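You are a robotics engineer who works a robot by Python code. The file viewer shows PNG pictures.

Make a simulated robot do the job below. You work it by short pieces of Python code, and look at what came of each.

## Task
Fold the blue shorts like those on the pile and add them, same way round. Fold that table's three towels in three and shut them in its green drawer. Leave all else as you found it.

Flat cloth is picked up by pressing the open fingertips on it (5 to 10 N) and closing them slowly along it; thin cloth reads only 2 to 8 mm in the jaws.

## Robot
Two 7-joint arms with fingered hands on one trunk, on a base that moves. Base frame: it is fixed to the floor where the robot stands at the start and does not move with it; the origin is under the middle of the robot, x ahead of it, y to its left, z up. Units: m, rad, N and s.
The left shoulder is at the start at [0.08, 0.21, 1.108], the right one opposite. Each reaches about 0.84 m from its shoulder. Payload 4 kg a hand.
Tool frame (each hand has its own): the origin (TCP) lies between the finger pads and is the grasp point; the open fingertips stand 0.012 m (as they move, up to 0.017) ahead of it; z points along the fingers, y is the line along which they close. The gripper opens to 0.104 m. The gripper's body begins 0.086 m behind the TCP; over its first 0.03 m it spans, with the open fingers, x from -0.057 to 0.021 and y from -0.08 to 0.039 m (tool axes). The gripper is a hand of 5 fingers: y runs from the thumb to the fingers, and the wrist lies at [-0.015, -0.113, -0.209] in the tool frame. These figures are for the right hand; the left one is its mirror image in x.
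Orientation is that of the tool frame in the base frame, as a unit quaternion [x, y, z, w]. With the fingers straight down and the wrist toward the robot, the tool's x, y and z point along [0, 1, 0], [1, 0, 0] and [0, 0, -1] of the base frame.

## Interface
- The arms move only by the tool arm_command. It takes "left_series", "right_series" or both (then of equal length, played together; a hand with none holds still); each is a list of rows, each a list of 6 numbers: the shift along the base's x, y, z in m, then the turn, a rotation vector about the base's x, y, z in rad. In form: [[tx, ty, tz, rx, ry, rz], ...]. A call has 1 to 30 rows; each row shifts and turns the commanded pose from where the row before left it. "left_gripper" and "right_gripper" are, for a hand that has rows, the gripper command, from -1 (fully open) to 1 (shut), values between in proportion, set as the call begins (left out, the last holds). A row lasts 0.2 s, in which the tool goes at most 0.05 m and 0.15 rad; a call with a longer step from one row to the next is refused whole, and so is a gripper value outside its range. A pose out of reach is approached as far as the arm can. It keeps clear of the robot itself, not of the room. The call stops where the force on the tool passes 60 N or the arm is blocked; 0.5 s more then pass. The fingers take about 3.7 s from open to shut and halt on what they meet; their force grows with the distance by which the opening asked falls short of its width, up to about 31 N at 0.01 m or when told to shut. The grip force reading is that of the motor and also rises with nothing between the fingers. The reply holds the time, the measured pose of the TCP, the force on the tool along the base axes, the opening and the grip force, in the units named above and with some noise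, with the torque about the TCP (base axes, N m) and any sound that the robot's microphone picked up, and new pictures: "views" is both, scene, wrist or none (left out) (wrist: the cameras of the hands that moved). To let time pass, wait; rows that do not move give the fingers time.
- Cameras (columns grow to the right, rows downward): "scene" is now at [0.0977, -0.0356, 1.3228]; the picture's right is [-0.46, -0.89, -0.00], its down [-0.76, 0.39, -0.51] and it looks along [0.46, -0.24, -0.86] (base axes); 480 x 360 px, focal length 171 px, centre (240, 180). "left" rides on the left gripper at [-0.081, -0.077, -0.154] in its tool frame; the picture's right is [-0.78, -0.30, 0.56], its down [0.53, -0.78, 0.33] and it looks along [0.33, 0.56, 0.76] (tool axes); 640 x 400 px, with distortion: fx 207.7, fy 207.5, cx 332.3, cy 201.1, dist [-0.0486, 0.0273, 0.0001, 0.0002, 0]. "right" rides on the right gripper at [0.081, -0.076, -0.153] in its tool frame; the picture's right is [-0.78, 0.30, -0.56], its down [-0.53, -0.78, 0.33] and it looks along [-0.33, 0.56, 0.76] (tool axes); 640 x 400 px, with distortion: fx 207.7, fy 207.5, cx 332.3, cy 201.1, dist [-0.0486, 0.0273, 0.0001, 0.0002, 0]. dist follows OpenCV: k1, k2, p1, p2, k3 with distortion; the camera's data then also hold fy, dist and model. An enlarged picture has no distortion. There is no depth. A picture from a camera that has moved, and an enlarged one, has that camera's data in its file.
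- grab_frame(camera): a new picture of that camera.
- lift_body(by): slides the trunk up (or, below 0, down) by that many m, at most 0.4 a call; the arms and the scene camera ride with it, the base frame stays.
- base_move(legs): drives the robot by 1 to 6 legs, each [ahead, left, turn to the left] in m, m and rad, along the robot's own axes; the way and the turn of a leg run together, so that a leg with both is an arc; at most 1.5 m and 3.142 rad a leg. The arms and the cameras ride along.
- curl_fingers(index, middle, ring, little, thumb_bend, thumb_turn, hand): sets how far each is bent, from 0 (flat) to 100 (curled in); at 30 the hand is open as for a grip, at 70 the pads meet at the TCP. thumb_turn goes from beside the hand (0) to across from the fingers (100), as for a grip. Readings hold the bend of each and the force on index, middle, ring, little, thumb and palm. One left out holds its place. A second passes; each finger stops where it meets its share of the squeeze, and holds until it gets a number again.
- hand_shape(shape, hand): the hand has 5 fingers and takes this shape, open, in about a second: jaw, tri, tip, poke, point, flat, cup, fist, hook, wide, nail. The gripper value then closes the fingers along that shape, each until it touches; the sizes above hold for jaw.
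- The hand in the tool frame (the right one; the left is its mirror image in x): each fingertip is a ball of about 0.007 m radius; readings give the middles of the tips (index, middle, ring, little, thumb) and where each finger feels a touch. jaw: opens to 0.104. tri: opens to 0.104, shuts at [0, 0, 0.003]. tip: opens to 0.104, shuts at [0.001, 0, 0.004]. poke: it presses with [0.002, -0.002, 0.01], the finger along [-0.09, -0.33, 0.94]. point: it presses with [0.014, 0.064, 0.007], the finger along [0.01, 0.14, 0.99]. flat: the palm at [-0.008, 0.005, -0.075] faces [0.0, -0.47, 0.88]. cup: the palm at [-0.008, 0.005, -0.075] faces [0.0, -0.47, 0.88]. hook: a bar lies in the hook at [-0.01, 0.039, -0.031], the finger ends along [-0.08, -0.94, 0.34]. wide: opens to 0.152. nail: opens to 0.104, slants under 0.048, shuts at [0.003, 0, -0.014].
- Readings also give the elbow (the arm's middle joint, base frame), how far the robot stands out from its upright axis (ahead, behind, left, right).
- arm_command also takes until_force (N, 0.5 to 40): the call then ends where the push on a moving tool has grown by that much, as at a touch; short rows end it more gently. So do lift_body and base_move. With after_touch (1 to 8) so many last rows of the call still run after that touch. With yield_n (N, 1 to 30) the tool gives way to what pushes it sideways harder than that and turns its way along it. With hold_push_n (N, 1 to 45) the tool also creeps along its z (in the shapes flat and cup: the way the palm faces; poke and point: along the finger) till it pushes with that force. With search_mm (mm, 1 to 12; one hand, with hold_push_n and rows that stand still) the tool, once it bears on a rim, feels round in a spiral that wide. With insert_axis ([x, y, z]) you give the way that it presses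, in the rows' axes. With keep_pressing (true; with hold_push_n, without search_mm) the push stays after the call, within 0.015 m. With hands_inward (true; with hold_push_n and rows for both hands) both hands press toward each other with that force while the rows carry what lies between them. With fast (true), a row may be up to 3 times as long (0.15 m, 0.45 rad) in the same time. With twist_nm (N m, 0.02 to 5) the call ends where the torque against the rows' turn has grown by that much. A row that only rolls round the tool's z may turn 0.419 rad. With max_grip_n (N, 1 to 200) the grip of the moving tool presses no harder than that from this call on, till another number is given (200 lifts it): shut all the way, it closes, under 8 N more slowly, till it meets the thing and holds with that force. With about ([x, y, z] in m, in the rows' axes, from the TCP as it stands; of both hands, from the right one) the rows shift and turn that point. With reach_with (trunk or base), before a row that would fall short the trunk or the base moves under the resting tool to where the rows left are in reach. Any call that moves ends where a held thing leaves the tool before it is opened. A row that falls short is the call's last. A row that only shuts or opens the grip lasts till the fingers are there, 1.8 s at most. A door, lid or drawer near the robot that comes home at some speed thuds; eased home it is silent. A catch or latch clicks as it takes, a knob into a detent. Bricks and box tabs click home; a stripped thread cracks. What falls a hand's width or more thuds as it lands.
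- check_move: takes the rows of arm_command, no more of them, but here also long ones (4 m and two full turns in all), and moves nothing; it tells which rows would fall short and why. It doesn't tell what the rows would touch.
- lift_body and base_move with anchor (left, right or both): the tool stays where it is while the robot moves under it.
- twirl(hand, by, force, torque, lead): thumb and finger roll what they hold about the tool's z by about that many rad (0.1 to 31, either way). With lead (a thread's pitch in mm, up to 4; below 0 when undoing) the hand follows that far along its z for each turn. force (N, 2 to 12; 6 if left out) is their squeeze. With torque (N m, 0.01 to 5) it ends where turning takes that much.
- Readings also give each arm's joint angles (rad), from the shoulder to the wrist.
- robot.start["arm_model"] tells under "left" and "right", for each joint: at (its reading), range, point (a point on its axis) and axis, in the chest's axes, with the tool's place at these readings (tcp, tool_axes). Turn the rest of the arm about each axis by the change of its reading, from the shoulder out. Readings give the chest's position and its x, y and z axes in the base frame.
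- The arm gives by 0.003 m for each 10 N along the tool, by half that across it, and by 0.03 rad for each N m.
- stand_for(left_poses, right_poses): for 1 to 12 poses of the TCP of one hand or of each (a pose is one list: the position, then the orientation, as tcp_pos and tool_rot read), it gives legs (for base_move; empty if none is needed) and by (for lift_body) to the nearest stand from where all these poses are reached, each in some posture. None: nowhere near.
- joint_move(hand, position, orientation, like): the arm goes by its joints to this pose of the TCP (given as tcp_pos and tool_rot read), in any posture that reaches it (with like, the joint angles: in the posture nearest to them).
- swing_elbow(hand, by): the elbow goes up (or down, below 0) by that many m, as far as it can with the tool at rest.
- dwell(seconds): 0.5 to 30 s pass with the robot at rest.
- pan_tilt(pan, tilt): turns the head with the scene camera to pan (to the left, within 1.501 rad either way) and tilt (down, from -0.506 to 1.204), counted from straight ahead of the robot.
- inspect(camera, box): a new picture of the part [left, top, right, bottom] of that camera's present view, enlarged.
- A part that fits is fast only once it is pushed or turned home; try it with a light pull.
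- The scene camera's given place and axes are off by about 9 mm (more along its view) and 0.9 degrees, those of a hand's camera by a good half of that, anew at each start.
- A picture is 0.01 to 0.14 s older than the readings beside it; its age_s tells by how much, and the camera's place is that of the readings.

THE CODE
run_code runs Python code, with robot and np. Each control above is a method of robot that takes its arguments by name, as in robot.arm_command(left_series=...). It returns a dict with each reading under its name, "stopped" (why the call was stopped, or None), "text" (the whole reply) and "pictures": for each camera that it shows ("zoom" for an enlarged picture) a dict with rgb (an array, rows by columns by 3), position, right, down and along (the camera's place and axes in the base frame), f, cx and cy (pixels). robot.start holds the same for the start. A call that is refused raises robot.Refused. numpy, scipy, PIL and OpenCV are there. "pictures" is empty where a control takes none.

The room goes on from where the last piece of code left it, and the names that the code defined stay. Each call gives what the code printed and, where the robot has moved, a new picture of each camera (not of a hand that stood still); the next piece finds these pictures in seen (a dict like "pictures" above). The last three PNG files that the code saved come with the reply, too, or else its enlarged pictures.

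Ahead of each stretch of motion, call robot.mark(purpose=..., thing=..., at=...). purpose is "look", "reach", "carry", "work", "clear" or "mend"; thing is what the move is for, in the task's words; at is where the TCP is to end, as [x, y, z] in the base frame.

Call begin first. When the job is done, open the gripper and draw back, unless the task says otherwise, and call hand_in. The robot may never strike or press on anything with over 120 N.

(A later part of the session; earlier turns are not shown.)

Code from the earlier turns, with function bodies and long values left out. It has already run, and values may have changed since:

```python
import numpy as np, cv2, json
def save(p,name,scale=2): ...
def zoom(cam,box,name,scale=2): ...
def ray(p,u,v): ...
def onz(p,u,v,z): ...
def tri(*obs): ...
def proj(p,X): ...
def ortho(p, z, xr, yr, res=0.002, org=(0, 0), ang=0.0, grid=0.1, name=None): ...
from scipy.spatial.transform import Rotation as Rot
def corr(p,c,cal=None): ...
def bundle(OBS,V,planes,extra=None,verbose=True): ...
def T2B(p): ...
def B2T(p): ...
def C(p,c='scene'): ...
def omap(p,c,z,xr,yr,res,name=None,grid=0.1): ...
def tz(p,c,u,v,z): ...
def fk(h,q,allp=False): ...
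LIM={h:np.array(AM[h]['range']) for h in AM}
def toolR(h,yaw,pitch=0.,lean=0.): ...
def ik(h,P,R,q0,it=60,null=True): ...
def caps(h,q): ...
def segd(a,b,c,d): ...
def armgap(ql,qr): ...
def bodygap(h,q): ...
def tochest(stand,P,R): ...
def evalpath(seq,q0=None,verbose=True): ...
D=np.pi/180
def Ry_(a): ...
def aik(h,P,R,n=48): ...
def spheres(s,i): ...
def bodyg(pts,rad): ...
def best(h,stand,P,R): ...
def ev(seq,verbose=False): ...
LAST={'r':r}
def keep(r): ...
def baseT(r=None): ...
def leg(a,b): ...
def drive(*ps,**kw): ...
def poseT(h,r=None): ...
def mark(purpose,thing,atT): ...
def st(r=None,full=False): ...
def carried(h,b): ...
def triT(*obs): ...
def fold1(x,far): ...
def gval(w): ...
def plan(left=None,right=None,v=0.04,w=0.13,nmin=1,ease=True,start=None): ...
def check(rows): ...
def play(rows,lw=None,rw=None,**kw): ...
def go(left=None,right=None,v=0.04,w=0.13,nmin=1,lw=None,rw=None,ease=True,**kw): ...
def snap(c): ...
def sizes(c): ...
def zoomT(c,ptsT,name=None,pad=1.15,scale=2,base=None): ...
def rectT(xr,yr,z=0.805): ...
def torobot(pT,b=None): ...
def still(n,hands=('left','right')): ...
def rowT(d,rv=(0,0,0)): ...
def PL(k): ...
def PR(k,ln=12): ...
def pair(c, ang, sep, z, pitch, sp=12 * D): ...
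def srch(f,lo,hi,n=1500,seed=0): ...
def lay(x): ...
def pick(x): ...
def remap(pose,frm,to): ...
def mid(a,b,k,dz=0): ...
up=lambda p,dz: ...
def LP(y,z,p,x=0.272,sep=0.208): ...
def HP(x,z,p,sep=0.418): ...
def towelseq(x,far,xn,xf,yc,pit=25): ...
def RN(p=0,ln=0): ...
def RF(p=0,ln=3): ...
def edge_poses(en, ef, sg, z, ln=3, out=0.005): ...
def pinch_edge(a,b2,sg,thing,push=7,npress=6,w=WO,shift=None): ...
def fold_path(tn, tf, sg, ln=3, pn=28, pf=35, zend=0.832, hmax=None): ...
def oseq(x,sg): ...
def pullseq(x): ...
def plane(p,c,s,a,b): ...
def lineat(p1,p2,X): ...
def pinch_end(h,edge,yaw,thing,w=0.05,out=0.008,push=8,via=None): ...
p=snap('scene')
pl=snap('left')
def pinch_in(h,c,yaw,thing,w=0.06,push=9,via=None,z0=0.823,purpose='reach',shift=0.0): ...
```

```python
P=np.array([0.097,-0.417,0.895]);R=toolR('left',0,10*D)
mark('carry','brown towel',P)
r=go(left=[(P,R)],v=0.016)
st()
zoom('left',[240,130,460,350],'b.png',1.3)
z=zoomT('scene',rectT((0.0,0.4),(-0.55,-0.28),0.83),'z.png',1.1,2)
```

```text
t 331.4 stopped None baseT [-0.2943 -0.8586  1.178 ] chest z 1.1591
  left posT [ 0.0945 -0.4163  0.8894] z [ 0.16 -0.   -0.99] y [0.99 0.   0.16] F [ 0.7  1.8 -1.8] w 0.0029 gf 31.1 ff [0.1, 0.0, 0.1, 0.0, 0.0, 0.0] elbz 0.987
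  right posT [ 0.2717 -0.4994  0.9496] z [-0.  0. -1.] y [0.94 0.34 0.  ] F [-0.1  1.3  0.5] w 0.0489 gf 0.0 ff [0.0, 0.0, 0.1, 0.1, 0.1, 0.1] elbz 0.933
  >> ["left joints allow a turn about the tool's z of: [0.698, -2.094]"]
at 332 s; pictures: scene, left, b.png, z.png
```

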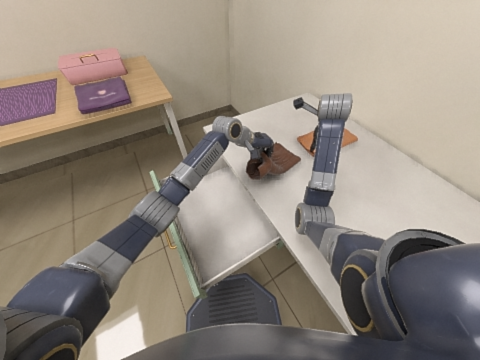

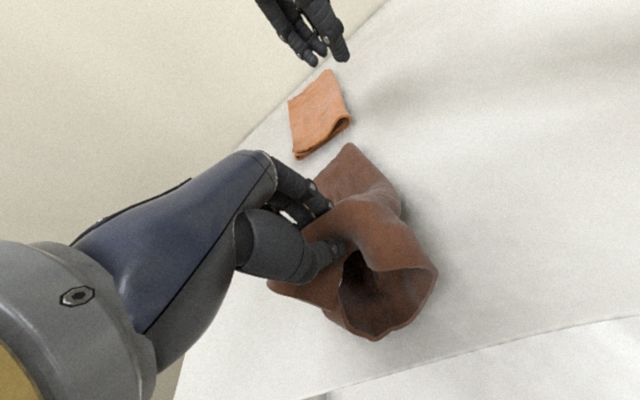

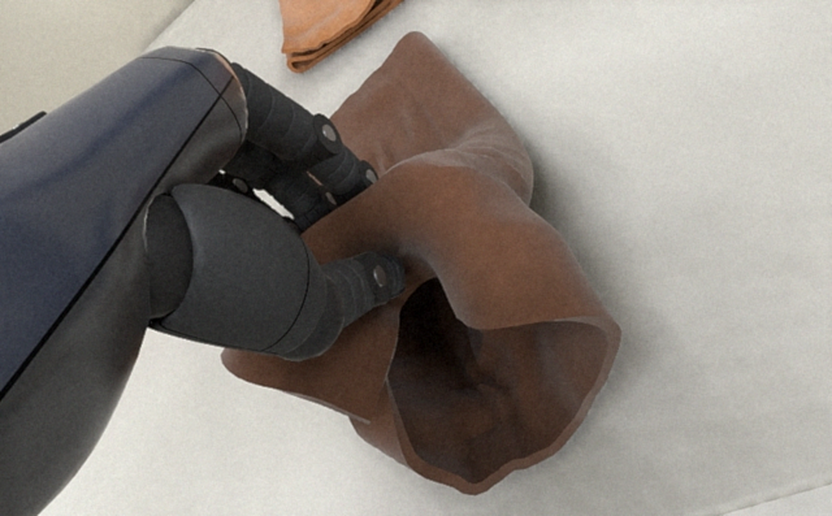

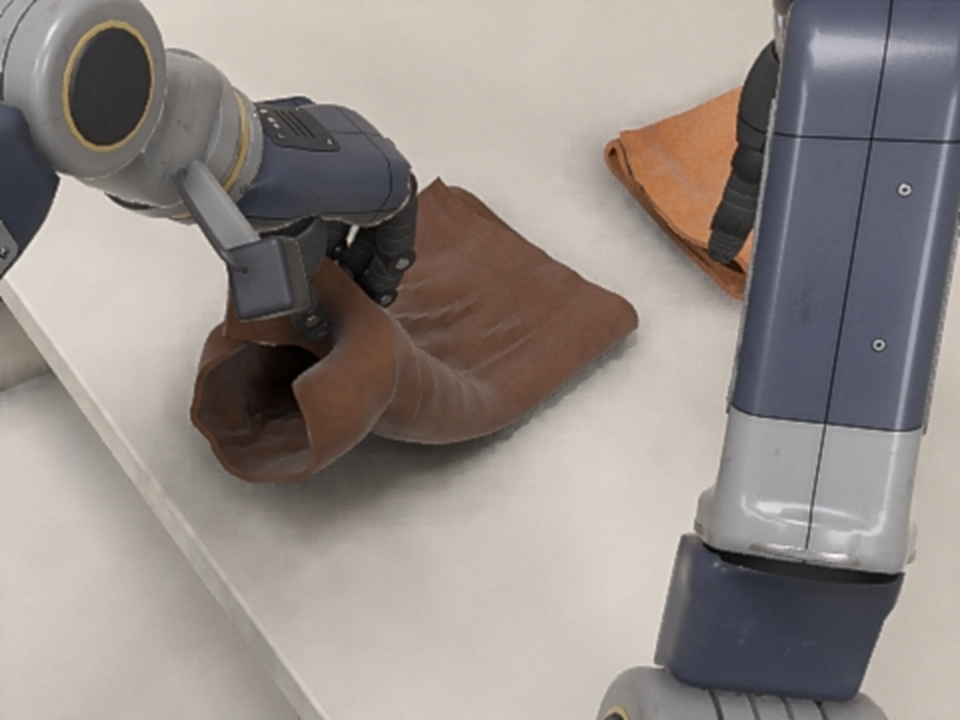

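```python
def colgap(stand):
    X,Y,psi=stand[:3];Rz=Rot.from_euler('z',psi).as_matrix()[:2,:2]
    c=np.array([[x,y] for x in np.linspace(-0.27,-0.09,5) for y in np.linspace(-0.09,0.09,5)])@Rz.T+[X,Y]
    g1=(-0.005-c[:,0]).min()
    d=np.stack([np.maximum(-0.385-c[:,0],0),np.maximum(np.maximum(-0.695-c[:,1],c[:,1]+0.135),0)],1)
    return min(g1,np.linalg.norm(d,axis=1).min())
def mk(xl,xr,y):
    def f(x):
        s=tuple(x[:4])
        if colgap(s)<0.05: return [((9,9,0,1),(np.zeros(3),np.eye(3)),None)]
        pl=(np.array([xl,y,0.818]),toolR('left',x[4]));pr=(np.array([xr,y,0.818]),toolR('right',x[5]))
        return [(s,pl,pr),(s,up(pl,0.07),up(pr,0.07))]
    return f
import time;t0=time.time()
for nm,a in (('brown',(0.075,0.275,-0.35)),('orange',(0.40,0.60,-0.345)),('dark',(0.125,0.325,-0.98))):
    print(nm)
    x=srch(mk(*a),[-0.35,a[2]-0.65,30*D,1.1,62*D,85*D],[0.12,a[2]-0.25,95*D,1.33,85*D,115*D],n=1500)
    print(np.round(x[:4],3),np.round(x[[2,4,5]]/D),colgap(x),time.time()-t0)
```

```text
brown
best (np.float64(0.07288574019769689), array([-0.1344, -0.7866,  0.7867,  1.2476,  1.0821,  2.0071]))
d0.352 m0.71 ph0.4 ez0.96 bg0.08 [ 1.1  0.3 -1.6  1.8 -0.2 -1.3  0.9] | d0.554 m0.92 ph0.4 ez1.04 bg0.07 [-0.1  0.9 -0.5  0.7  0.9 -1.1 -1. ] gap 0.073
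d0.313 m0.47 ph0.4 ez0.96 bg0.08 [ 0.9  0.4 -1.4  1.9 -0.1 -1.5  0.8] | d0.530 m0.76 ph0.4 ez1.05 bg0.07 [-0.   0.9 -0.5  0.9  0.9 -1.2 -0.9] gap 0.073
[-0.134 -0.787  0.787  1.248] [ 45.  62. 115.] 0.09180941045584912 1.1064739227294922
orange
best (-1, array([-0.0506, -0.8871,  0.5701,  1.1038,  1.4086,  1.9614]))
unreachable False True
unreachable False True
[-0.051 -0.887  0.57   1.104] [ 33.  81. 112.] 0.072822043873808 1.3213903903961182
dark
best (np.float64(0.07288574019769686), array([-0.1118, -1.4325,  0.9636,  1.257 ,  1.0821,  2.0071]))
d0.415 m0.76 ph0.4 ez0.97 bg0.07 [ 0.3  0.4 -1.   1.5 -0.2 -1.2  0.9] | d0.549 m0.90 ph0.4 ez1.04 bg0.08 [ 0.2  0.8 -0.5  0.7  0.9 -1.1 -1.1] gap 0.073
d0.381 m0.55 ph0.4 ez0.98 bg0.07 [ 0.3  0.5 -0.9  1.6 -0.1 -1.5  0.8] | d0.523 m0.74 ph0.4 ez1.05 bg0.08 [ 0.2  0.9 -0.5  0.9  0.9 -1.3 -0.9] gap 0.073
[-0.112 -1.433  0.964  1.257] [ 55.  62. 115.] 0.08419146984329584 2.360596179962158
at 332 s; pictures: none, as the robot has not moved
```

```python
z=zoomT('scene',rectT((-0.02,0.42),(-0.55,-0.28),0.81),None,1.15,2)
omap(z,'scene',0.81,(-0.05,0.45),(-0.6,-0.25),0.0006,'o.png',0.05)
def mkp(x):
    s=tuple(x[:4])
    if colgap(s)<0.06: return [((9,9,0,1),(np.zeros(3),np.eye(3)),None)]
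    out=[]
    for X,zz,pt in ((-0.23,0.78,0),(-0.16,0.71,0),(-0.095,0.64,5*D)):
        a,b=pair((X,-0.417),0,0.20,zz,pt,12*D);out.append((s,a,b))
    return out
for psi in (0,10,20,30,40):
    print('psi',psi)
    x=srch(mkp,[-0.7,-0.85,psi*D-0.001,1.0],[-0.3,-0.35,psi*D+0.001,1.25],n=600)
```

```text
psi 0
best (np.float64(0.023142665685423017), array([-0.6849, -0.6459,  0.0009,  1.0775]))
d0.323 m0.36 ph1.0 ez0.90 bg0.13 [ 1.5  1.  -1.5  1.9  1.  -1.2  0. ] | d0.411 m0.44 ph0.9 ez0.91 bg0.07 [-0.1  1.  -1.2  1.5  0.3 -1.6  1.2] gap 0.023
d0.405 m0.58 ph1.1 ez0.91 bg0.13 [ 1.3  1.  -1.5  1.5  0.9 -0.9  0. ] | d0.478 m0.77 ph1.0 ez0.91 bg0.07 [-0.1  1.  -1.3  1.2  0.4 -1.2  1.1] gap 0.023
d0.480 m0.80 ph1.2 ez0.90 bg0.13 [ 1.1  1.  -1.6  1.2  1.  -0.6 -0. ] | d0.543 m1.02 ph1.1 ez0.90 bg0.06 [-0.3  1.  -1.3  0.8  0.3 -0.9  1.1] gap 0.023
psi 10
best (np.float64(0.023142665685422975), array([-0.6268, -0.3685,  0.1751,  1.1203]))
d0.310 m0.58 ph0.9 ez0.91 bg0.10 [ 0.5  0.8 -1.6  1.9  0.3 -1.4  1. ] | d0.219 m0.30 ph1.2 ez0.97 bg0.13 [ 1.6  1.  -2.1  2.3  0.3 -1.2  0.9] gap 0.023
d0.399 m0.88 ph0.9 ez0.91 bg0.09 [ 0.4  0.8 -1.6  1.6  0.3 -1.1  0.9] | d0.317 m0.37 ph0.9 ez0.90 bg0.11 [ 1.5  0.7 -2.   1.9  0.3 -1.   0.6] gap 0.023
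d0.480 m1.06 ph1.0 ez0.90 bg0.09 [ 0.2  0.8 -1.5  1.2  0.2 -0.8  0.9] | d0.406 m0.58 ph1.1 ez0.90 bg0.11 [ 1.3  0.7 -1.9  1.5  0.2 -0.7  0.8] gap 0.023
psi 20
best (np.float64(0.02314266568542299), array([-0.6479, -0.3731,  0.3494,  1.1666]))
d0.379 m0.74 ph0.6 ez0.90 bg0.07 [ 0.1  0.5 -1.2  1.6  0.1 -1.3  0.6] | d0.242 m0.22 ph1.6 ez1.09 bg0.14 [ 1.6  1.3 -2.3  2.2  0.1 -0.9  1.3] gap 0.023
d0.471 m1.03 ph0.5 ez0.90 bg0.05 [-0.2  0.5 -0.8  1.2  0.1 -1.   0.5] | d0.341 m0.32 ph1.4 ez1.02 bg0.13 [ 1.5  1.  -2.2  1.8  0.2 -0.8  1.1] gap 0.023
d0.553 m0.94 ph0.4 ez0.91 bg0.04 [-0.4  0.6 -0.6  0.7  0.  -0.6  0.4] | d0.432 m0.31 ph1.0 ez0.93 bg0.10 [ 1.6  0.6 -2.   1.4  0.1 -0.6  0.7] gap 0.023
psi 30
best (np.float64(0.023142665685423003), array([-0.5192, -0.7882,  0.523 ,  1.1753]))
d0.406 m0.64 ph0.4 ez0.90 bg0.08 [ 1.   0.5 -0.9  1.5  0.8 -1.4 -0.8] | d0.418 m0.31 ph1.3 ez1.04 bg0.07 [-0.2  1.1 -1.7  1.5  0.5 -1.7  2.1] gap 0.023
d0.481 m0.90 ph0.4 ez0.91 bg0.08 [ 0.7  0.5 -0.7  1.2  0.8 -1.1 -0.9] | d0.461 m0.54 ph0.5 ez0.90 bg0.05 [-0.2  0.5 -0.9  1.3 -0.3 -1.5  1.5] gap 0.023
d0.555 m0.92 ph0.4 ez0.92 bg0.08 [ 0.4  0.6 -0.5  0.7  1.  -0.8 -1.2] | d0.519 m0.86 ph0.4 ez0.90 bg0.04 [-0.3  0.5 -0.7  0.9 -0.5 -1.1  1.5] gap 0.023
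psi 40
best (np.float64(0.023142665685423003), array([-0.6362, -0.6555,  0.6982,  1.0635]))
d0.415 m0.82 ph0.9 ez0.90 bg0.11 [ 0.4  1.  -1.2  1.5  1.  -1.2 -0. ] | d0.245 m0.32 ph1.6 ez1.04 bg0.13 [ 0.7  1.5 -1.9  2.2  0.7 -1.7  2. ] gap 0.023
d0.495 m1.06 ph1.0 ez0.90 bg0.09 [ 0.2  1.  -1.2  1.1  1.  -0.9 -0.1] | d0.308 m0.45 ph1.2 ez0.90 bg0.12 [ 1.   1.  -1.8  1.9  0.3 -1.6  1.5] gap 0.023
d0.564 m0.84 ph1.0 ez0.90 bg0.08 [-0.1  1.  -1.1  0.6  1.2 -0.6 -0.5] | d0.378 m0.62 ph1.3 ez0.91 bg0.13 [ 1.   1.  -1.9  1.6  0.2 -1.3  1.6] gap 0.023
at 332 s; pictures: o.png
```

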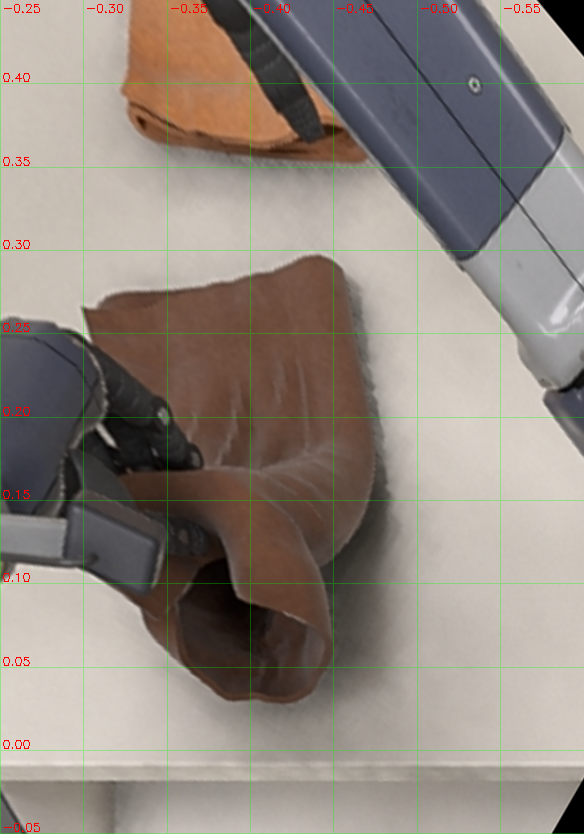

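```python
R=toolR('left',6*D,0)
P=np.array([0.078,-0.412,0.825])
mark('mend','brown towel, set its end back down',P)
r=go(left=[([0.086,-0.414,0.858],toolR('left',3*D,5*D)),(P,R)],v=0.014)
mark('clear','brown towel',[0.058,-0.414,0.825])
r=keep(robot.arm_command(left_series=[rowT((-0.0022,-0.0002,0))]*9+[[0.]*6]*2,left_gripper=gval(0.058)))
st()
zoom('left',[240,130,460,350],'b.png',1.3)
z=zoomT('scene',rectT((-0.02,0.4),(-0.55,-0.28),0.82),'z.png',1.1,2)
```

```text
t 335.6 stopped None baseT [-0.2943 -0.8586  1.178 ] chest z 1.1591
  left posT [ 0.0578 -0.4135  0.8245] z [-0. -0. -1.] y [ 0.99  0.11 -0.  ] F [0.5 0.1 1.2] w 0.0582 gf 0.1 ff [0.0, 0.1, 0.0, 0.0, 0.0, 0.0] elbz 0.968
  right posT [ 0.2716 -0.4994  0.9495] z [-0.  0. -1.] y [0.94 0.34 0.  ] F [-0.1  1.4  0.4] w 0.0489 gf 0.0 ff [0.0, 0.0, 0.0, 0.1, 0.0, 0.1] elbz 0.933
  >> ["left joints allow a turn about the tool's z of: [0.698, -1.92]"]
at 336 s; pictures: scene, left, b.png, z.png
```

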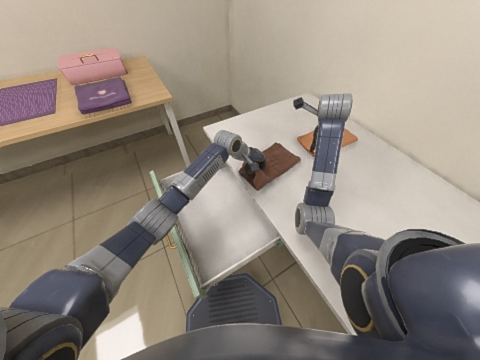

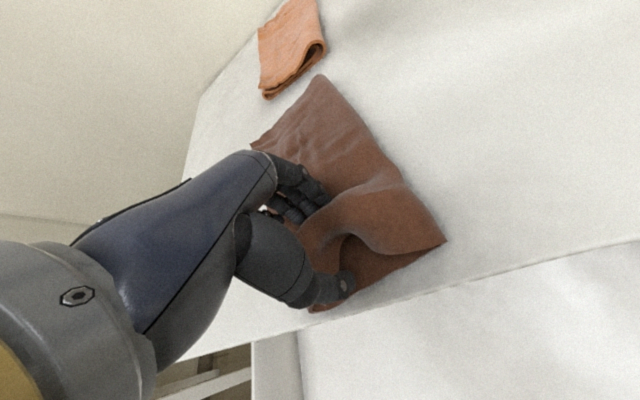

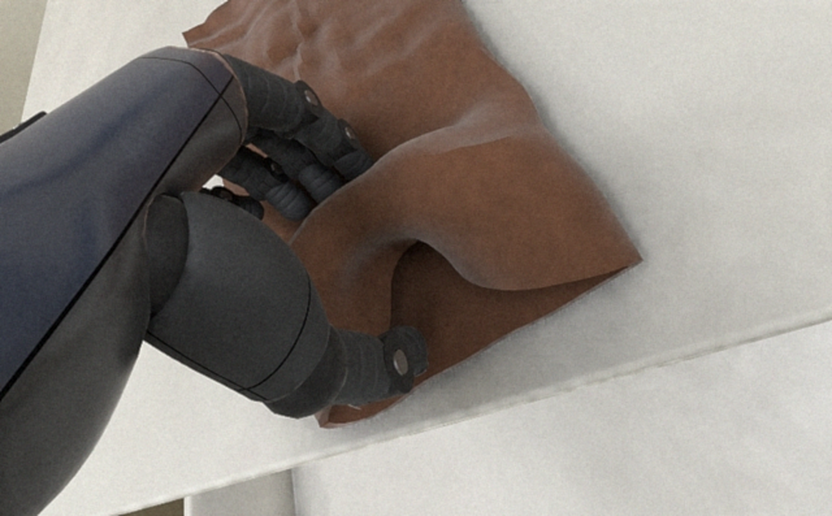

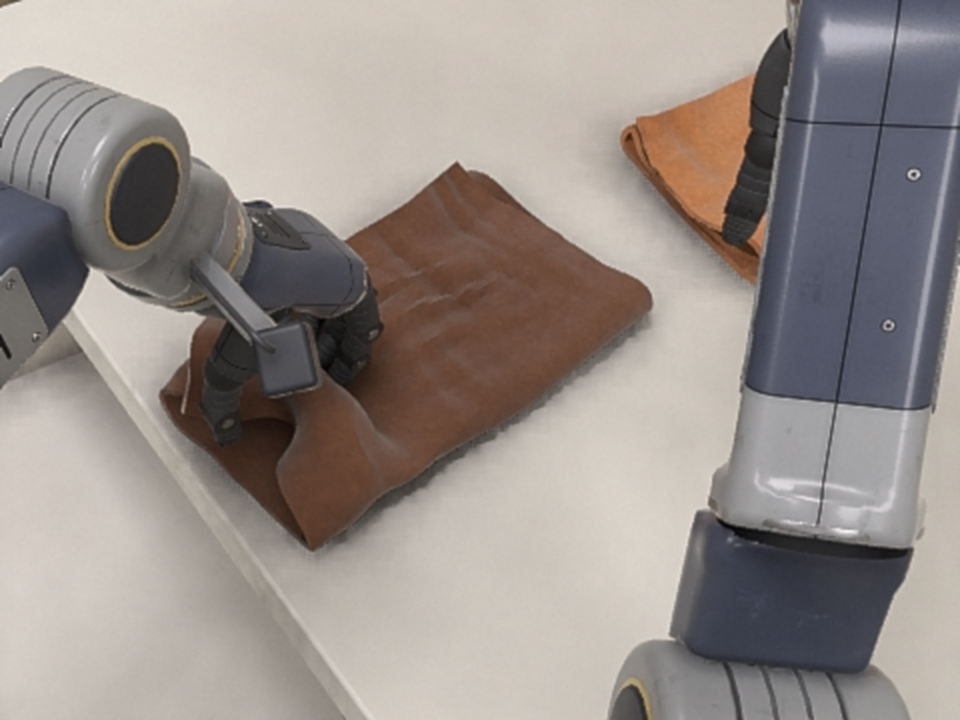

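```python
R=toolR('left',6*D,0)
P=np.array([-0.045,-0.42,0.86])
mark('mend','brown towel, stroke its end flat',P)
r=go(left=[([0.04,-0.415,0.8235],R),([-0.02,-0.419,0.822],R),([-0.04,-0.42,0.832],R),(P,R)],v=0.016)
st()
zoom('left',[240,70,460,290],'b.png',1.3)
z=zoomT('scene',rectT((-0.02,0.4),(-0.55,-0.28),0.82),'z.png',1.1,2)
omap(z,'scene',0.808,(-0.05,0.45),(-0.6,-0.25),0.0006,'o.png',0.05)
```

```text
t 338.0 stopped None baseT [-0.2943 -0.8586  1.178 ] chest z 1.1587
  left posT [-0.0452 -0.4201  0.8605] z [ 0.01 -0.   -1.  ] y [0.99 0.1  0.01] F [ 1.4  1.7 -1.3] w 0.058 gf 0.1 ff [0.1, 0.1, 0.1, 0.0, 0.0, 0.1] elbz 0.929
  right posT [ 0.2714 -0.4994  0.9496] z [-0.  0. -1.] y [0.94 0.34 0.  ] F [-0.1  1.4  0.5] w 0.0489 gf 0.1 ff [0.0, 0.1, 0.0, 0.0, 0.1, 0.0] elbz 0.933
  >> ["left joints allow a turn about the tool's z of: [1.745, -2.967]"]
at 339 s; pictures: scene, left, b.png, z.png, o.png
```

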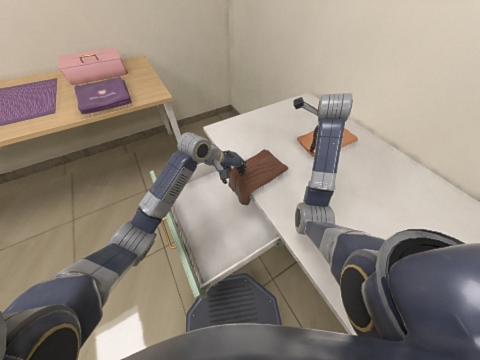

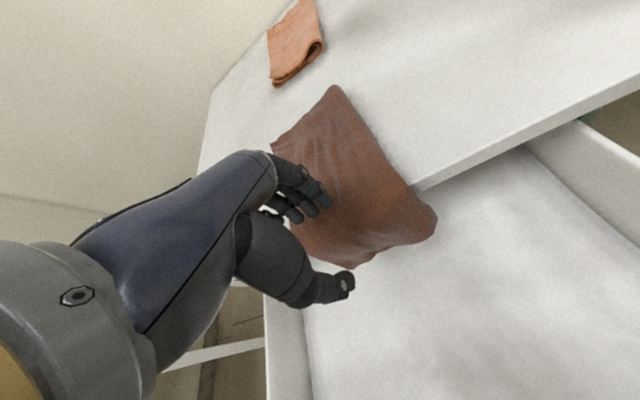

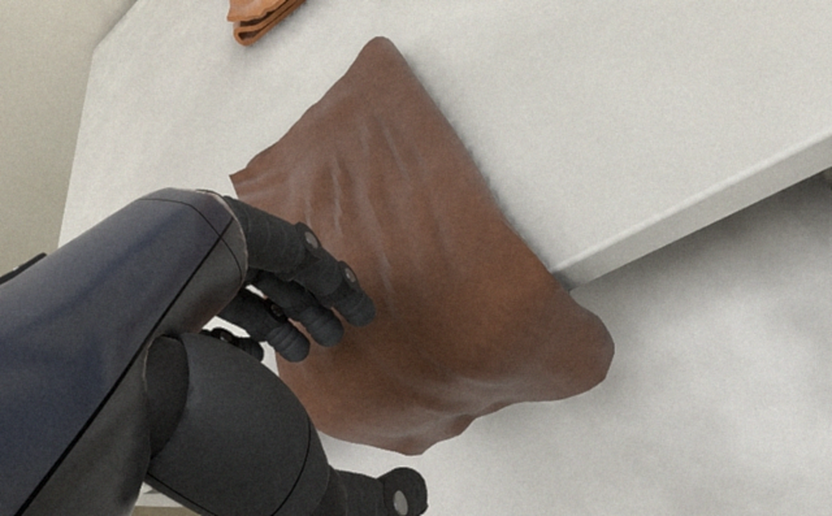

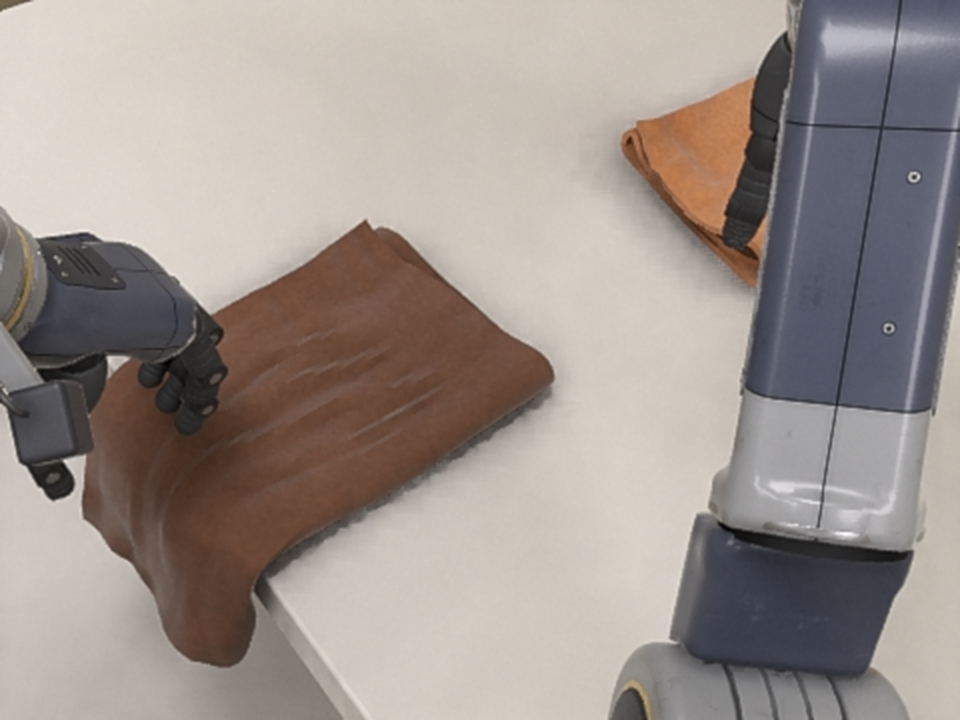

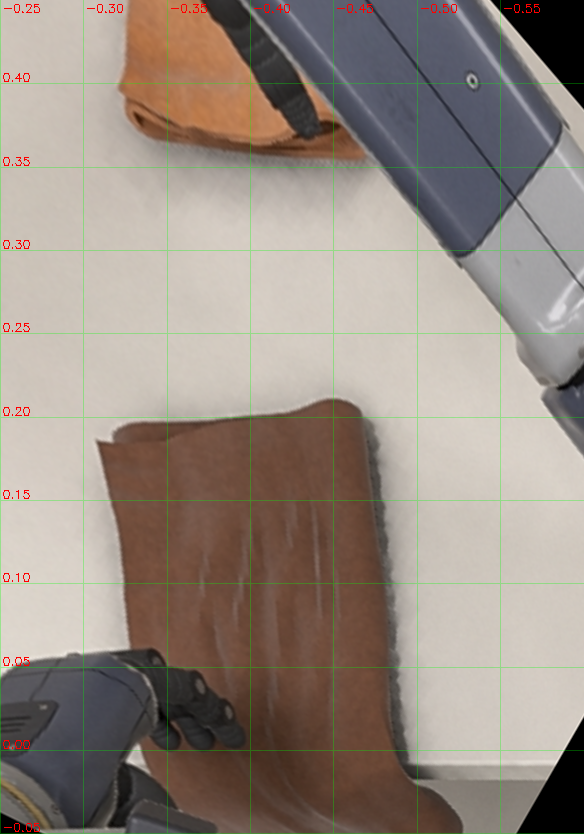

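```python
ZC=1.2
def pickposes(c,ang): return pair(c,ang,0.20,0.818,0,13*D)
res=[]
for X in np.arange(-0.30,-0.09,0.03):
  for Y in np.arange(-0.90,-0.74,0.03):
    for psi in (45,55,65,75):
        s=(X,Y,psi*D,ZC)
        if colgap(s)<0.055: continue
        a,b=pickposes((0.16,-0.335),95*D)
        A=[best('left',s,*a),best('right',s,*b),best('left',s,*up(a,0.1)),best('right',s,*up(b,0.1))]
        if any(x is None for x in A): continue
        res.append((min(x['mar'] for x in A),max(x['d'] for x in A),min(x['bg'] for x in A),min(x['ez'] for x in A),max(abs(x['ph']-0.4) for x in A),X,Y,psi,colgap(s)))
res=np.array(res);np.set_printoptions(linewidth=160,suppress=True)
g=res[(res[:,0]>0.45)&(res[:,1]<0.565)]
print(np.round(g[np.argsort(g[:,5])][:25],3))
res=[]
for X in np.arange(-0.62,-0.39,0.03):
  for Y in np.arange(-0.80,-0.4,0.04):
    for psi in (0,10,20,30):
        s=(X,Y,psi*D,ZC)
        if colgap(s)<0.07: continue
        A=[]
        for XX,zz,pt in ((-0.22,0.83,0),(-0.16,0.71,0),(-0.095,0.635,0)):
            a,b=pair((XX,-0.417),0,0.20,zz,pt,13*D);A+=[best('left',s,*a),best('right',s,*b)]
        if any(x is None for x in A): continue
        res.append((min(x['mar'] for x in A),max(x['d'] for x in A),min(x['bg'] for x in A),min(x['ez'] for x in A),max(abs(x['ph']-0.4) for x in A),X,Y,psi,colgap(s)))
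res=np.array(res)
g=res[(res[:,0]>0.2)&(res[:,1]<0.575)]
print(np.round(g[np.argsort(-g[:,0])][:25],3));print(LIM)
```

```text
[[ 0.495  0.561  0.02   0.993  0.004 -0.27  -0.81  75.     0.179]
 [ 0.569  0.563  0.03   1.016  0.004 -0.24  -0.87  75.     0.171]
 [ 0.493  0.548  0.029  0.995  0.004 -0.24  -0.84  75.     0.171]
 [ 0.581  0.565  0.038  1.012  0.004 -0.21  -0.9   75.     0.141]
 [ 0.504  0.541  0.037  0.997  0.004 -0.21  -0.87  75.     0.141]
 [ 0.525  0.55   0.044  0.992  0.004 -0.18  -0.9   75.     0.111]
 [ 0.453  0.526  0.042  0.979  0.004 -0.18  -0.87  75.     0.111]
 [ 0.482  0.536  0.049  0.976  0.004 -0.15  -0.9   75.     0.081]]
[[ 0.537  0.519  0.061  0.912  0.004 -0.62  -0.52  10.     0.308]
 [ 0.472  0.551  0.063  0.91   0.004 -0.62  -0.56  20.     0.289]
 [ 0.468  0.522  0.057  0.912  0.004 -0.62  -0.56  10.     0.308]
 [ 0.453  0.519  0.063  0.91   0.004 -0.62  -0.48  10.     0.308]
 [ 0.442  0.528  0.052  0.913  0.004 -0.62  -0.6   10.     0.308]
 [ 0.441  0.564  0.038  0.917  0.004 -0.62  -0.68  10.     0.319]
 [ 0.438  0.543  0.046  0.914  0.004 -0.62  -0.64  10.     0.312]
 [ 0.426  0.528  0.064  0.909  0.004 -0.59  -0.56  20.     0.259]
 [ 0.42   0.556  0.061  0.912  0.004 -0.62  -0.6   20.     0.29 ]
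 [ 0.391  0.565  0.056  0.913  0.004 -0.62  -0.64  20.     0.295]
 [ 0.375  0.572  0.029  0.917  0.004 -0.59  -0.72  10.     0.296]
 [ 0.368  0.534  0.062  0.91   0.004 -0.59  -0.6   20.     0.26 ]
 [ 0.35   0.559  0.03   0.906  0.17  -0.56  -0.72  10.     0.267]
 [ 0.345  0.5    0.061  0.912  0.004 -0.62  -0.44   0.     0.325]
 [ 0.339  0.507  0.024  0.9    0.447 -0.59  -0.6   10.     0.278]
 [ 0.339  0.522  0.06   0.909  0.217 -0.62  -0.44  10.     0.308]
 [ 0.336  0.543  0.057  0.912  0.004 -0.59  -0.64  20.     0.266]
 [ 0.335  0.568  0.044  0.921  0.004 -0.59  -0.72  20.     0.291]
 [ 0.333  0.561  0.019  0.9    0.447 -0.56  -0.68   0.     0.265]
 [ 0.331  0.534  0.04   0.9    0.336 -0.56  -0.68  10.     0.26 ]
 [ 0.331  0.564  0.058  0.909  0.004 -0.59  -0.6   30.     0.24 ]
 [ 0.328  0.509  0.058  0.912  0.272 -0.62  -0.48   0.     0.325]
 [ 0.326  0.554  0.051  0.914  0.004 -0.59  -0.68  20.     0.278]
 [ 0.324  0.525  0.06   0.909  0.162 -0.59  -0.52  20.     0.259]
 [ 0.324  0.497  0.063  0.909  0.106 -0.59  -0.52  10.     0.278]]
{'left': array([[-1.8675,  1.8675],
       [-1.1519,  2.1642],
       [-2.5656,  2.5656],
       [ 0.0349,  2.5656],
       [-2.8623,  2.8623],
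       [-2.0071,  2.0071],
       [-3.002 ,  3.002 ]]), 'right': array([[-1.8675,  1.8675],
       [-1.1519,  2.1642],
       [-2.5656,  2.5656],
       [ 0.0349,  2.5656],
       [-2.8623,  2.8623],
       [-2.0071,  2.0071],
       [-3.002 ,  3.002 ]])}
at 339 s; pictures: none, as the robot has not moved
```

```python
def pk(h,P,yaw,pt=-5*D): return (np.array(P,float),toolR(h,yaw,pt))
for s in [(-0.23,-0.81,74*D,1.159),(-0.21,-0.82,72*D,1.159),(-0.2,-0.80,70*D,1.159),(-0.2,-0.82,76*D,1.159)]:
    print(s,colgap(s))
    ev([(s,pk('left',(-0.05,-0.33,0.87),80*D),pk('right',(0.15,-0.337,0.818),105*D)),
        (s,pk('left',(0.05,-0.30,0.818),82*D),pk('right',(0.25,-0.305,0.828),105*D)),
        (s,pk('left',(0.05,-0.32,0.97),82*D,0),pk('right',(0.25,-0.305,0.97),105*D,0))],True)
    print('carried',carried('left',s),carried('right',s))
```

```text
(-0.23, -0.81, 1.2915436464758039, 1.159) 0.16329380938908125
d0.423 m0.30 ph0.1 ez0.91 bg0.03 [-0.5  0.7 -0.2  1.4 -0.3 -1.7  0.7] | d0.434 m0.58 ph0.4 ez0.91 bg0.09 [ 0.6  0.7 -0.6  1.4  0.7 -1.4 -0.5] gap 0.037
d0.533 m0.59 ph0.4 ez0.97 bg0.04 [-0.5  1.  -0.5  0.8 -0.1 -1.4  1. ] | d0.510 m0.63 ph0.4 ez0.96 bg0.10 [ 0.6  0.9 -0.5  1.   0.8 -1.4 -0.7] gap 0.018
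d0.496 m0.30 ph0.1 ez1.00 bg0.02 [-0.7  1.1 -0.1  1.1 -0.4 -1.7  0.8] | d0.486 m0.41 ph0.4 ez1.01 bg0.11 [ 0.6  1.1 -0.4  1.1  0.9 -1.6 -0.6] gap 0.022
carried [-0.0321 -0.3461  0.8605] [ 0.2914 -0.389   0.9496]
(-0.21, -0.82, 1.2566370614359172, 1.159) 0.14721644302718143
d0.407 m0.30 ph0.0 ez0.91 bg0.03 [-0.5  0.6 -0.   1.5 -0.3 -1.7  0.6] | d0.441 m0.60 ph0.4 ez0.92 bg0.09 [ 0.5  0.7 -0.6  1.4  0.6 -1.4 -0.4] gap 0.037
d0.515 m0.55 ph0.4 ez0.96 bg0.05 [-0.4  0.9 -0.5  1.  -0.1 -1.5  1. ] | d0.513 m0.66 ph0.4 ez0.96 bg0.10 [ 0.5  0.9 -0.5  1.   0.7 -1.4 -0.7] gap 0.018
d0.477 m0.29 ph-0.0 ez0.99 bg0.02 [-0.7  1.   0.1  1.2 -0.5 -1.7  0.7] | d0.488 m0.43 ph0.4 ez1.01 bg0.11 [ 0.5  1.1 -0.4  1.1  0.8 -1.6 -0.5] gap 0.022
carried [ 0.0039 -0.3633  0.8605] [ 0.3257 -0.4175  0.9496]
(-0.2, -0.8, 1.2217304763960306, 1.159) 0.14120947702857845
d0.379 m0.31 ph1.1 ez1.01 bg0.10 [ 0.3  1.1 -1.4  1.6  0.5 -1.7  1.3] | d0.426 m0.58 ph0.4 ez0.91 bg0.08 [ 0.5  0.6 -0.7  1.4  0.6 -1.4 -0.4] gap 0.037
d0.488 m0.47 ph0.4 ez0.94 bg0.05 [-0.4  0.8 -0.5  1.1 -0.1 -1.5  1. ] | d0.497 m0.63 ph0.4 ez0.95 bg0.10 [ 0.5  0.9 -0.5  1.1  0.7 -1.4 -0.6] gap 0.018
d0.451 m0.30 ph1.3 ez1.12 bg0.09 [-0.1  1.5 -1.4  1.3  0.8 -1.7  1.5] | d0.472 m0.40 ph0.4 ez1.00 bg0.11 [ 0.5  1.1 -0.5  1.2  0.8 -1.6 -0.5] gap 0.022
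carried [ 0.0298 -0.351   0.8605] [ 0.3495 -0.4164  0.9496]
(-0.2, -0.82, 1.3264502315156905, 1.159) 0.1294463552391304
d0.414 m0.30 ph0.7 ez0.96 bg0.07 [-0.   0.9 -0.9  1.5  0.2 -1.7  1. ] | d0.424 m0.58 ph0.4 ez0.91 bg0.09 [ 0.6  0.6 -0.7  1.4  0.6 -1.4 -0.4] gap 0.037
d0.521 m0.58 ph0.4 ez0.96 bg0.04 [-0.5  0.9 -0.5  0.9 -0.1 -1.4  1. ] | d0.495 m0.62 ph0.4 ez0.95 bg0.10 [ 0.6  0.9 -0.5  1.1  0.7 -1.4 -0.6] gap 0.018
d0.483 m0.30 ph0.0 ez0.99 bg0.02 [-0.7  1.  -0.   1.1 -0.5 -1.7  0.7] | d0.471 m0.40 ph0.4 ez1.00 bg0.11 [ 0.6  1.1 -0.5  1.2  0.8 -1.6 -0.5] gap 0.022
carried [-0.0184 -0.3495  0.8605] [ 0.3064 -0.3811  0.9496]
at 339 s; pictures: none, as the robot has not moved
```

```python
SP=(-0.22,-0.825,72*D)
mark('reach','brown towel',carried('right',SP))
drive(SP)
Lh=pk('left',(-0.055,-0.335,0.875),80*D);Rh=pk('right',(0.15,-0.3365,0.862),105*D)
rows=plan(left=[Lh],right=[Rh],v=0.04,w=0.14);c=check(rows)
if 'every row is in reach' in c['text']:
    mark('reach','brown towel',Rh[0]);play(rows,lw=0.045,rw=0.045)
st(full=True)
z=zoomT('scene',rectT((-0.05,0.3),(-0.52,-0.28),0.82),'z.png',1.1,2)
zr=zoomT('right',rectT((0.05,0.22),(-0.42,-0.29),0.81),'zr.png',1.1,1.5)
omap(zr,'right',0.815,(0.0,0.25),(-0.5,-0.27),0.0004,'o.png',0.02)
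```

```text
legs [[ 0.057 -0.058  0.079]] -> [-0.2162 -0.8263  1.259 ] stopped None
check: 12 rows; every row is in reach
left fingertips at the last pose, as now bent (base frame): [[0.35, -0.322, 0.868], [0.334, -0.317, 0.868], [0.32, -0.31, 0.872], [0.306, -0.303, 0.884], [0.319, -0.39, 0.875]]
right fingertips at the last pose, as now bent (base frame): [[0.525, -0.36, 0.855], [0.542, -0.359, 0.855], [0.557, -0.357, 0.858], [0.573, -0.352, 0.871], [0.536, -0.424, 0.862]]
t 344.0 stopped None baseT [-0.2163 -0.8263  1.259 ] chest z 1.1587
  left posT [-0.0551 -0.3344  0.875 ] z [-0.02 -0.09 -1.  ] y [ 0.17  0.98 -0.09] F [0.6 1.2 0.2] w 0.0439 gf 0.1 ff [0.1, 0.0, 0.0, 0.0, 0.1, 0.0] elbz 0.928
     q [-0.141, 0.749, -0.625, 1.51, 0.0, -1.761, 0.845] bend [53.0, 53.0, 53.0, 53.0, 54.0, 100.0] tips [[-0.006, 0.0298, 0.0042], [0.0107, 0.0297, 0.003], [0.0265, 0.0301, -0.0005], [0.043, 0.0311, -0.0123], [-0.0003, -0.0305, 0.0033]]
  right posT [ 0.1508 -0.3364  0.8616] z [ 0.02 -0.08 -1.  ] y [-0.26  0.96 -0.08] F [-0.9  0.6  1.5] w 0.0447 gf 0.0 ff [0.0, 0.0, 0.1, 0.1, 0.1, 0.1] elbz 0.918
     q [0.216, 0.71, -0.127, 1.374, 0.424, -1.607, -0.555] bend [52.0, 53.0, 52.0, 53.0, 52.0, 100.0] tips [[0.0066, 0.0302, 0.0038], [-0.0111, 0.03, 0.0036], [-0.0272, 0.0297, 0.001], [-0.0429, 0.0315, -0.0123], [0.0003, -0.0297, 0.0035]]
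  >> ["left joints allow a turn about the tool's z of: [2.793, -1.745]", "right joints allow a turn about the tool's z of: [2.793, -1.396]"]
at 344 s; pictures: scene, right, left, z.png, zr.png, o.png
```

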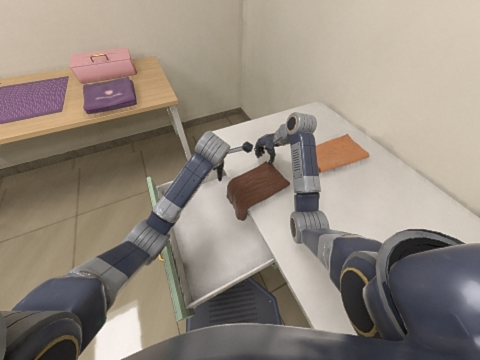

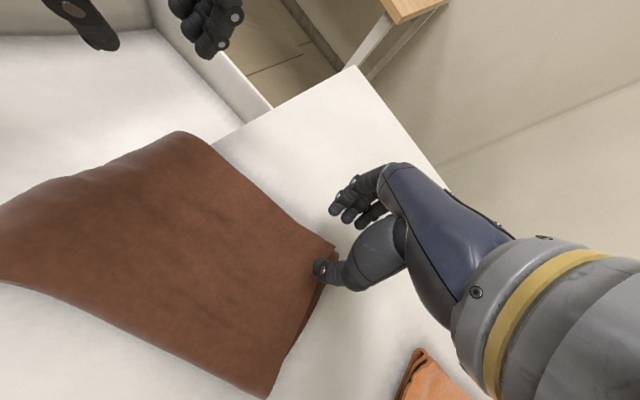

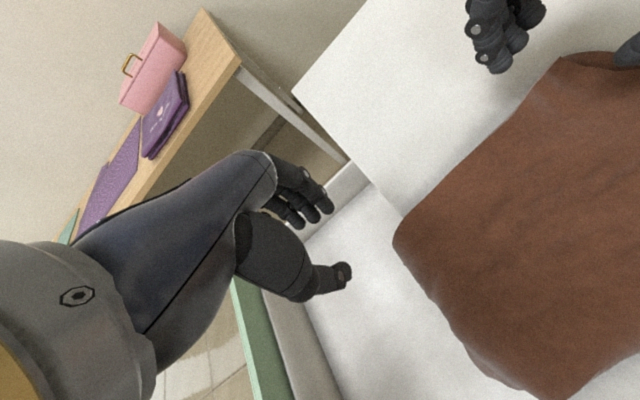

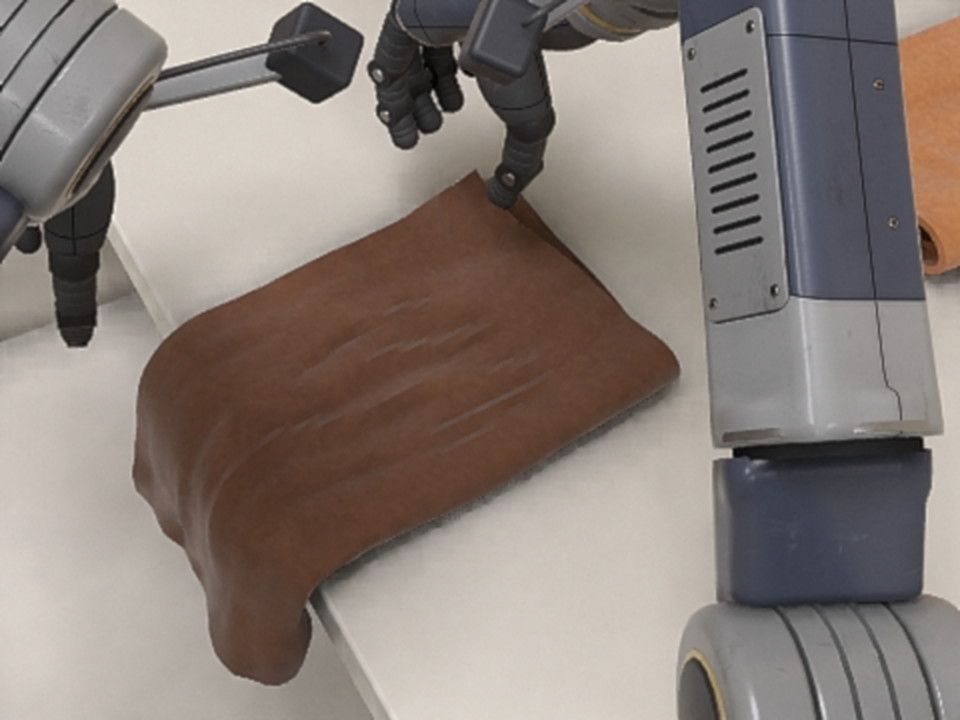

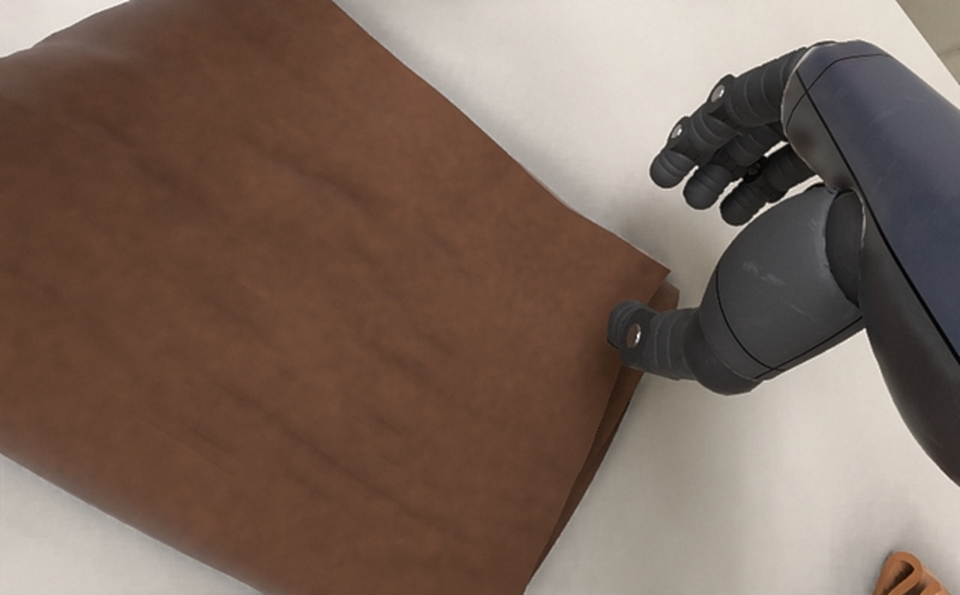

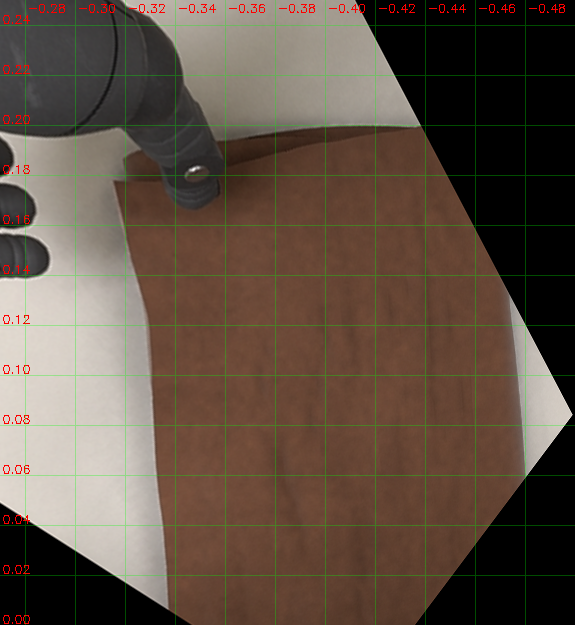

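```python
def pinch_far(T,thing,w=0.045,push=8,purpose='reach',via=None):
    # T: {hand:(P,R)}; thumb presses on the layers and stays, the fingers come in from outside the edge
    hs=tuple(T);h0=hs[-1]
    rows=plan(**{h:((via or {}).get(h) or [])+[up(T[h],0.014),T[h]] for h in hs},v=0.024,nmin=3);c=robot.check_move(**rows)
    if 'every row is in reach' not in c['text']: print(c['text']);return None
    mark(purpose,thing,T[h0][0]);r=play(rows)
    if r['stopped']: return r
    r=keep(robot.arm_command(**still(5,hs),hold_push_n=push))
    for k in range(2):
        if min(r[h+'_ft_force'][2] for h in hs)>5: break
        r=keep(robot.arm_command(**still(4,hs),hold_push_n=push))
    print('pressed',[(h,np.round(poseT(h)[0],4),r[h+'_ft_force'],r[h+'_finger forces']) for h in hs])
    n=int(round(w/2/0.0028));mark('work',thing+', pinch its long edge',T[h0][0]);a={}
    for h in hs:
        f=T[h][1][:,1].copy();f[2]=0;f/=np.linalg.norm(f)
        a[h+'_series']=[rowT(-f*0.0025)]*n+[[0.]*6]*3;a[h+'_gripper']=1
    return keep(robot.arm_command(**a,hold_push_n=push))
r=pinch_far({'right':pk('right',(0.143,-0.336,0.8235),104*D)},'brown towel')
st(full=True)
zr=zoom('right',[230,130,430,330],'zr.png',1.3)
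zl=zoom('left',[400,0,640,200],'zl.png',1.3)
z=zoomT('scene',rectT((0.0,0.25),(-0.48,-0.28),0.82),'z.png',1.1,2)
```

```text
pressed [('right', array([ 0.1431, -0.3364,  0.8171]), [-1.7, 1.2, 5.2], [0.0, 0.0, 0.0, 0.0, 0.0, 0.0])]
t 349.0 stopped None baseT [-0.2163 -0.8263  1.259 ] chest z 1.1587
  left posT [-0.0556 -0.3347  0.8751] z [-0.02 -0.09 -1.  ] y [ 0.17  0.98 -0.09] F [0.6 1.2 0.2] w 0.0439 gf 0.0 ff [0.1, 0.0, 0.0, 0.1, 0.1, 0.0] elbz 0.928
     q [-0.141, 0.749, -0.625, 1.508, 0.0, -1.761, 0.845] bend [53.0, 53.0, 53.0, 53.0, 54.0, 100.0] tips [[-0.006, 0.0298, 0.0042], [0.0107, 0.0297, 0.003], [0.0265, 0.0301, -0.0005], [0.043, 0.0311, -0.0123], [-0.0003, -0.0305, 0.0033]]
  right posT [ 0.1479 -0.3554  0.8176] z [ 0.02 -0.08 -1.  ] y [-0.24  0.97 -0.09] F [-1.2  2.6  7.8] w 0.0 gf 31.0 ff [0.0, 0.0, 0.1, 0.0, 0.1, 0.0] elbz 0.897
     q [0.23, 0.581, -0.131, 1.412, 0.403, -1.524, -0.586] bend [68.0, 71.0, 71.0, 72.0, 67.0, 100.0] tips [[0.0069, 0.0051, 0.0053], [-0.012, 0.0032, 0.0037], [-0.0274, -0.0002, 0.0017], [-0.0428, 0.0008, -0.0127], [-0.0004, -0.0121, 0.0036]]
  >> ["right joints allow a turn about the tool's z of: [2.967, -1.571]"]
at 349 s; pictures: scene, right, zr.png, zl.png, z.png
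```

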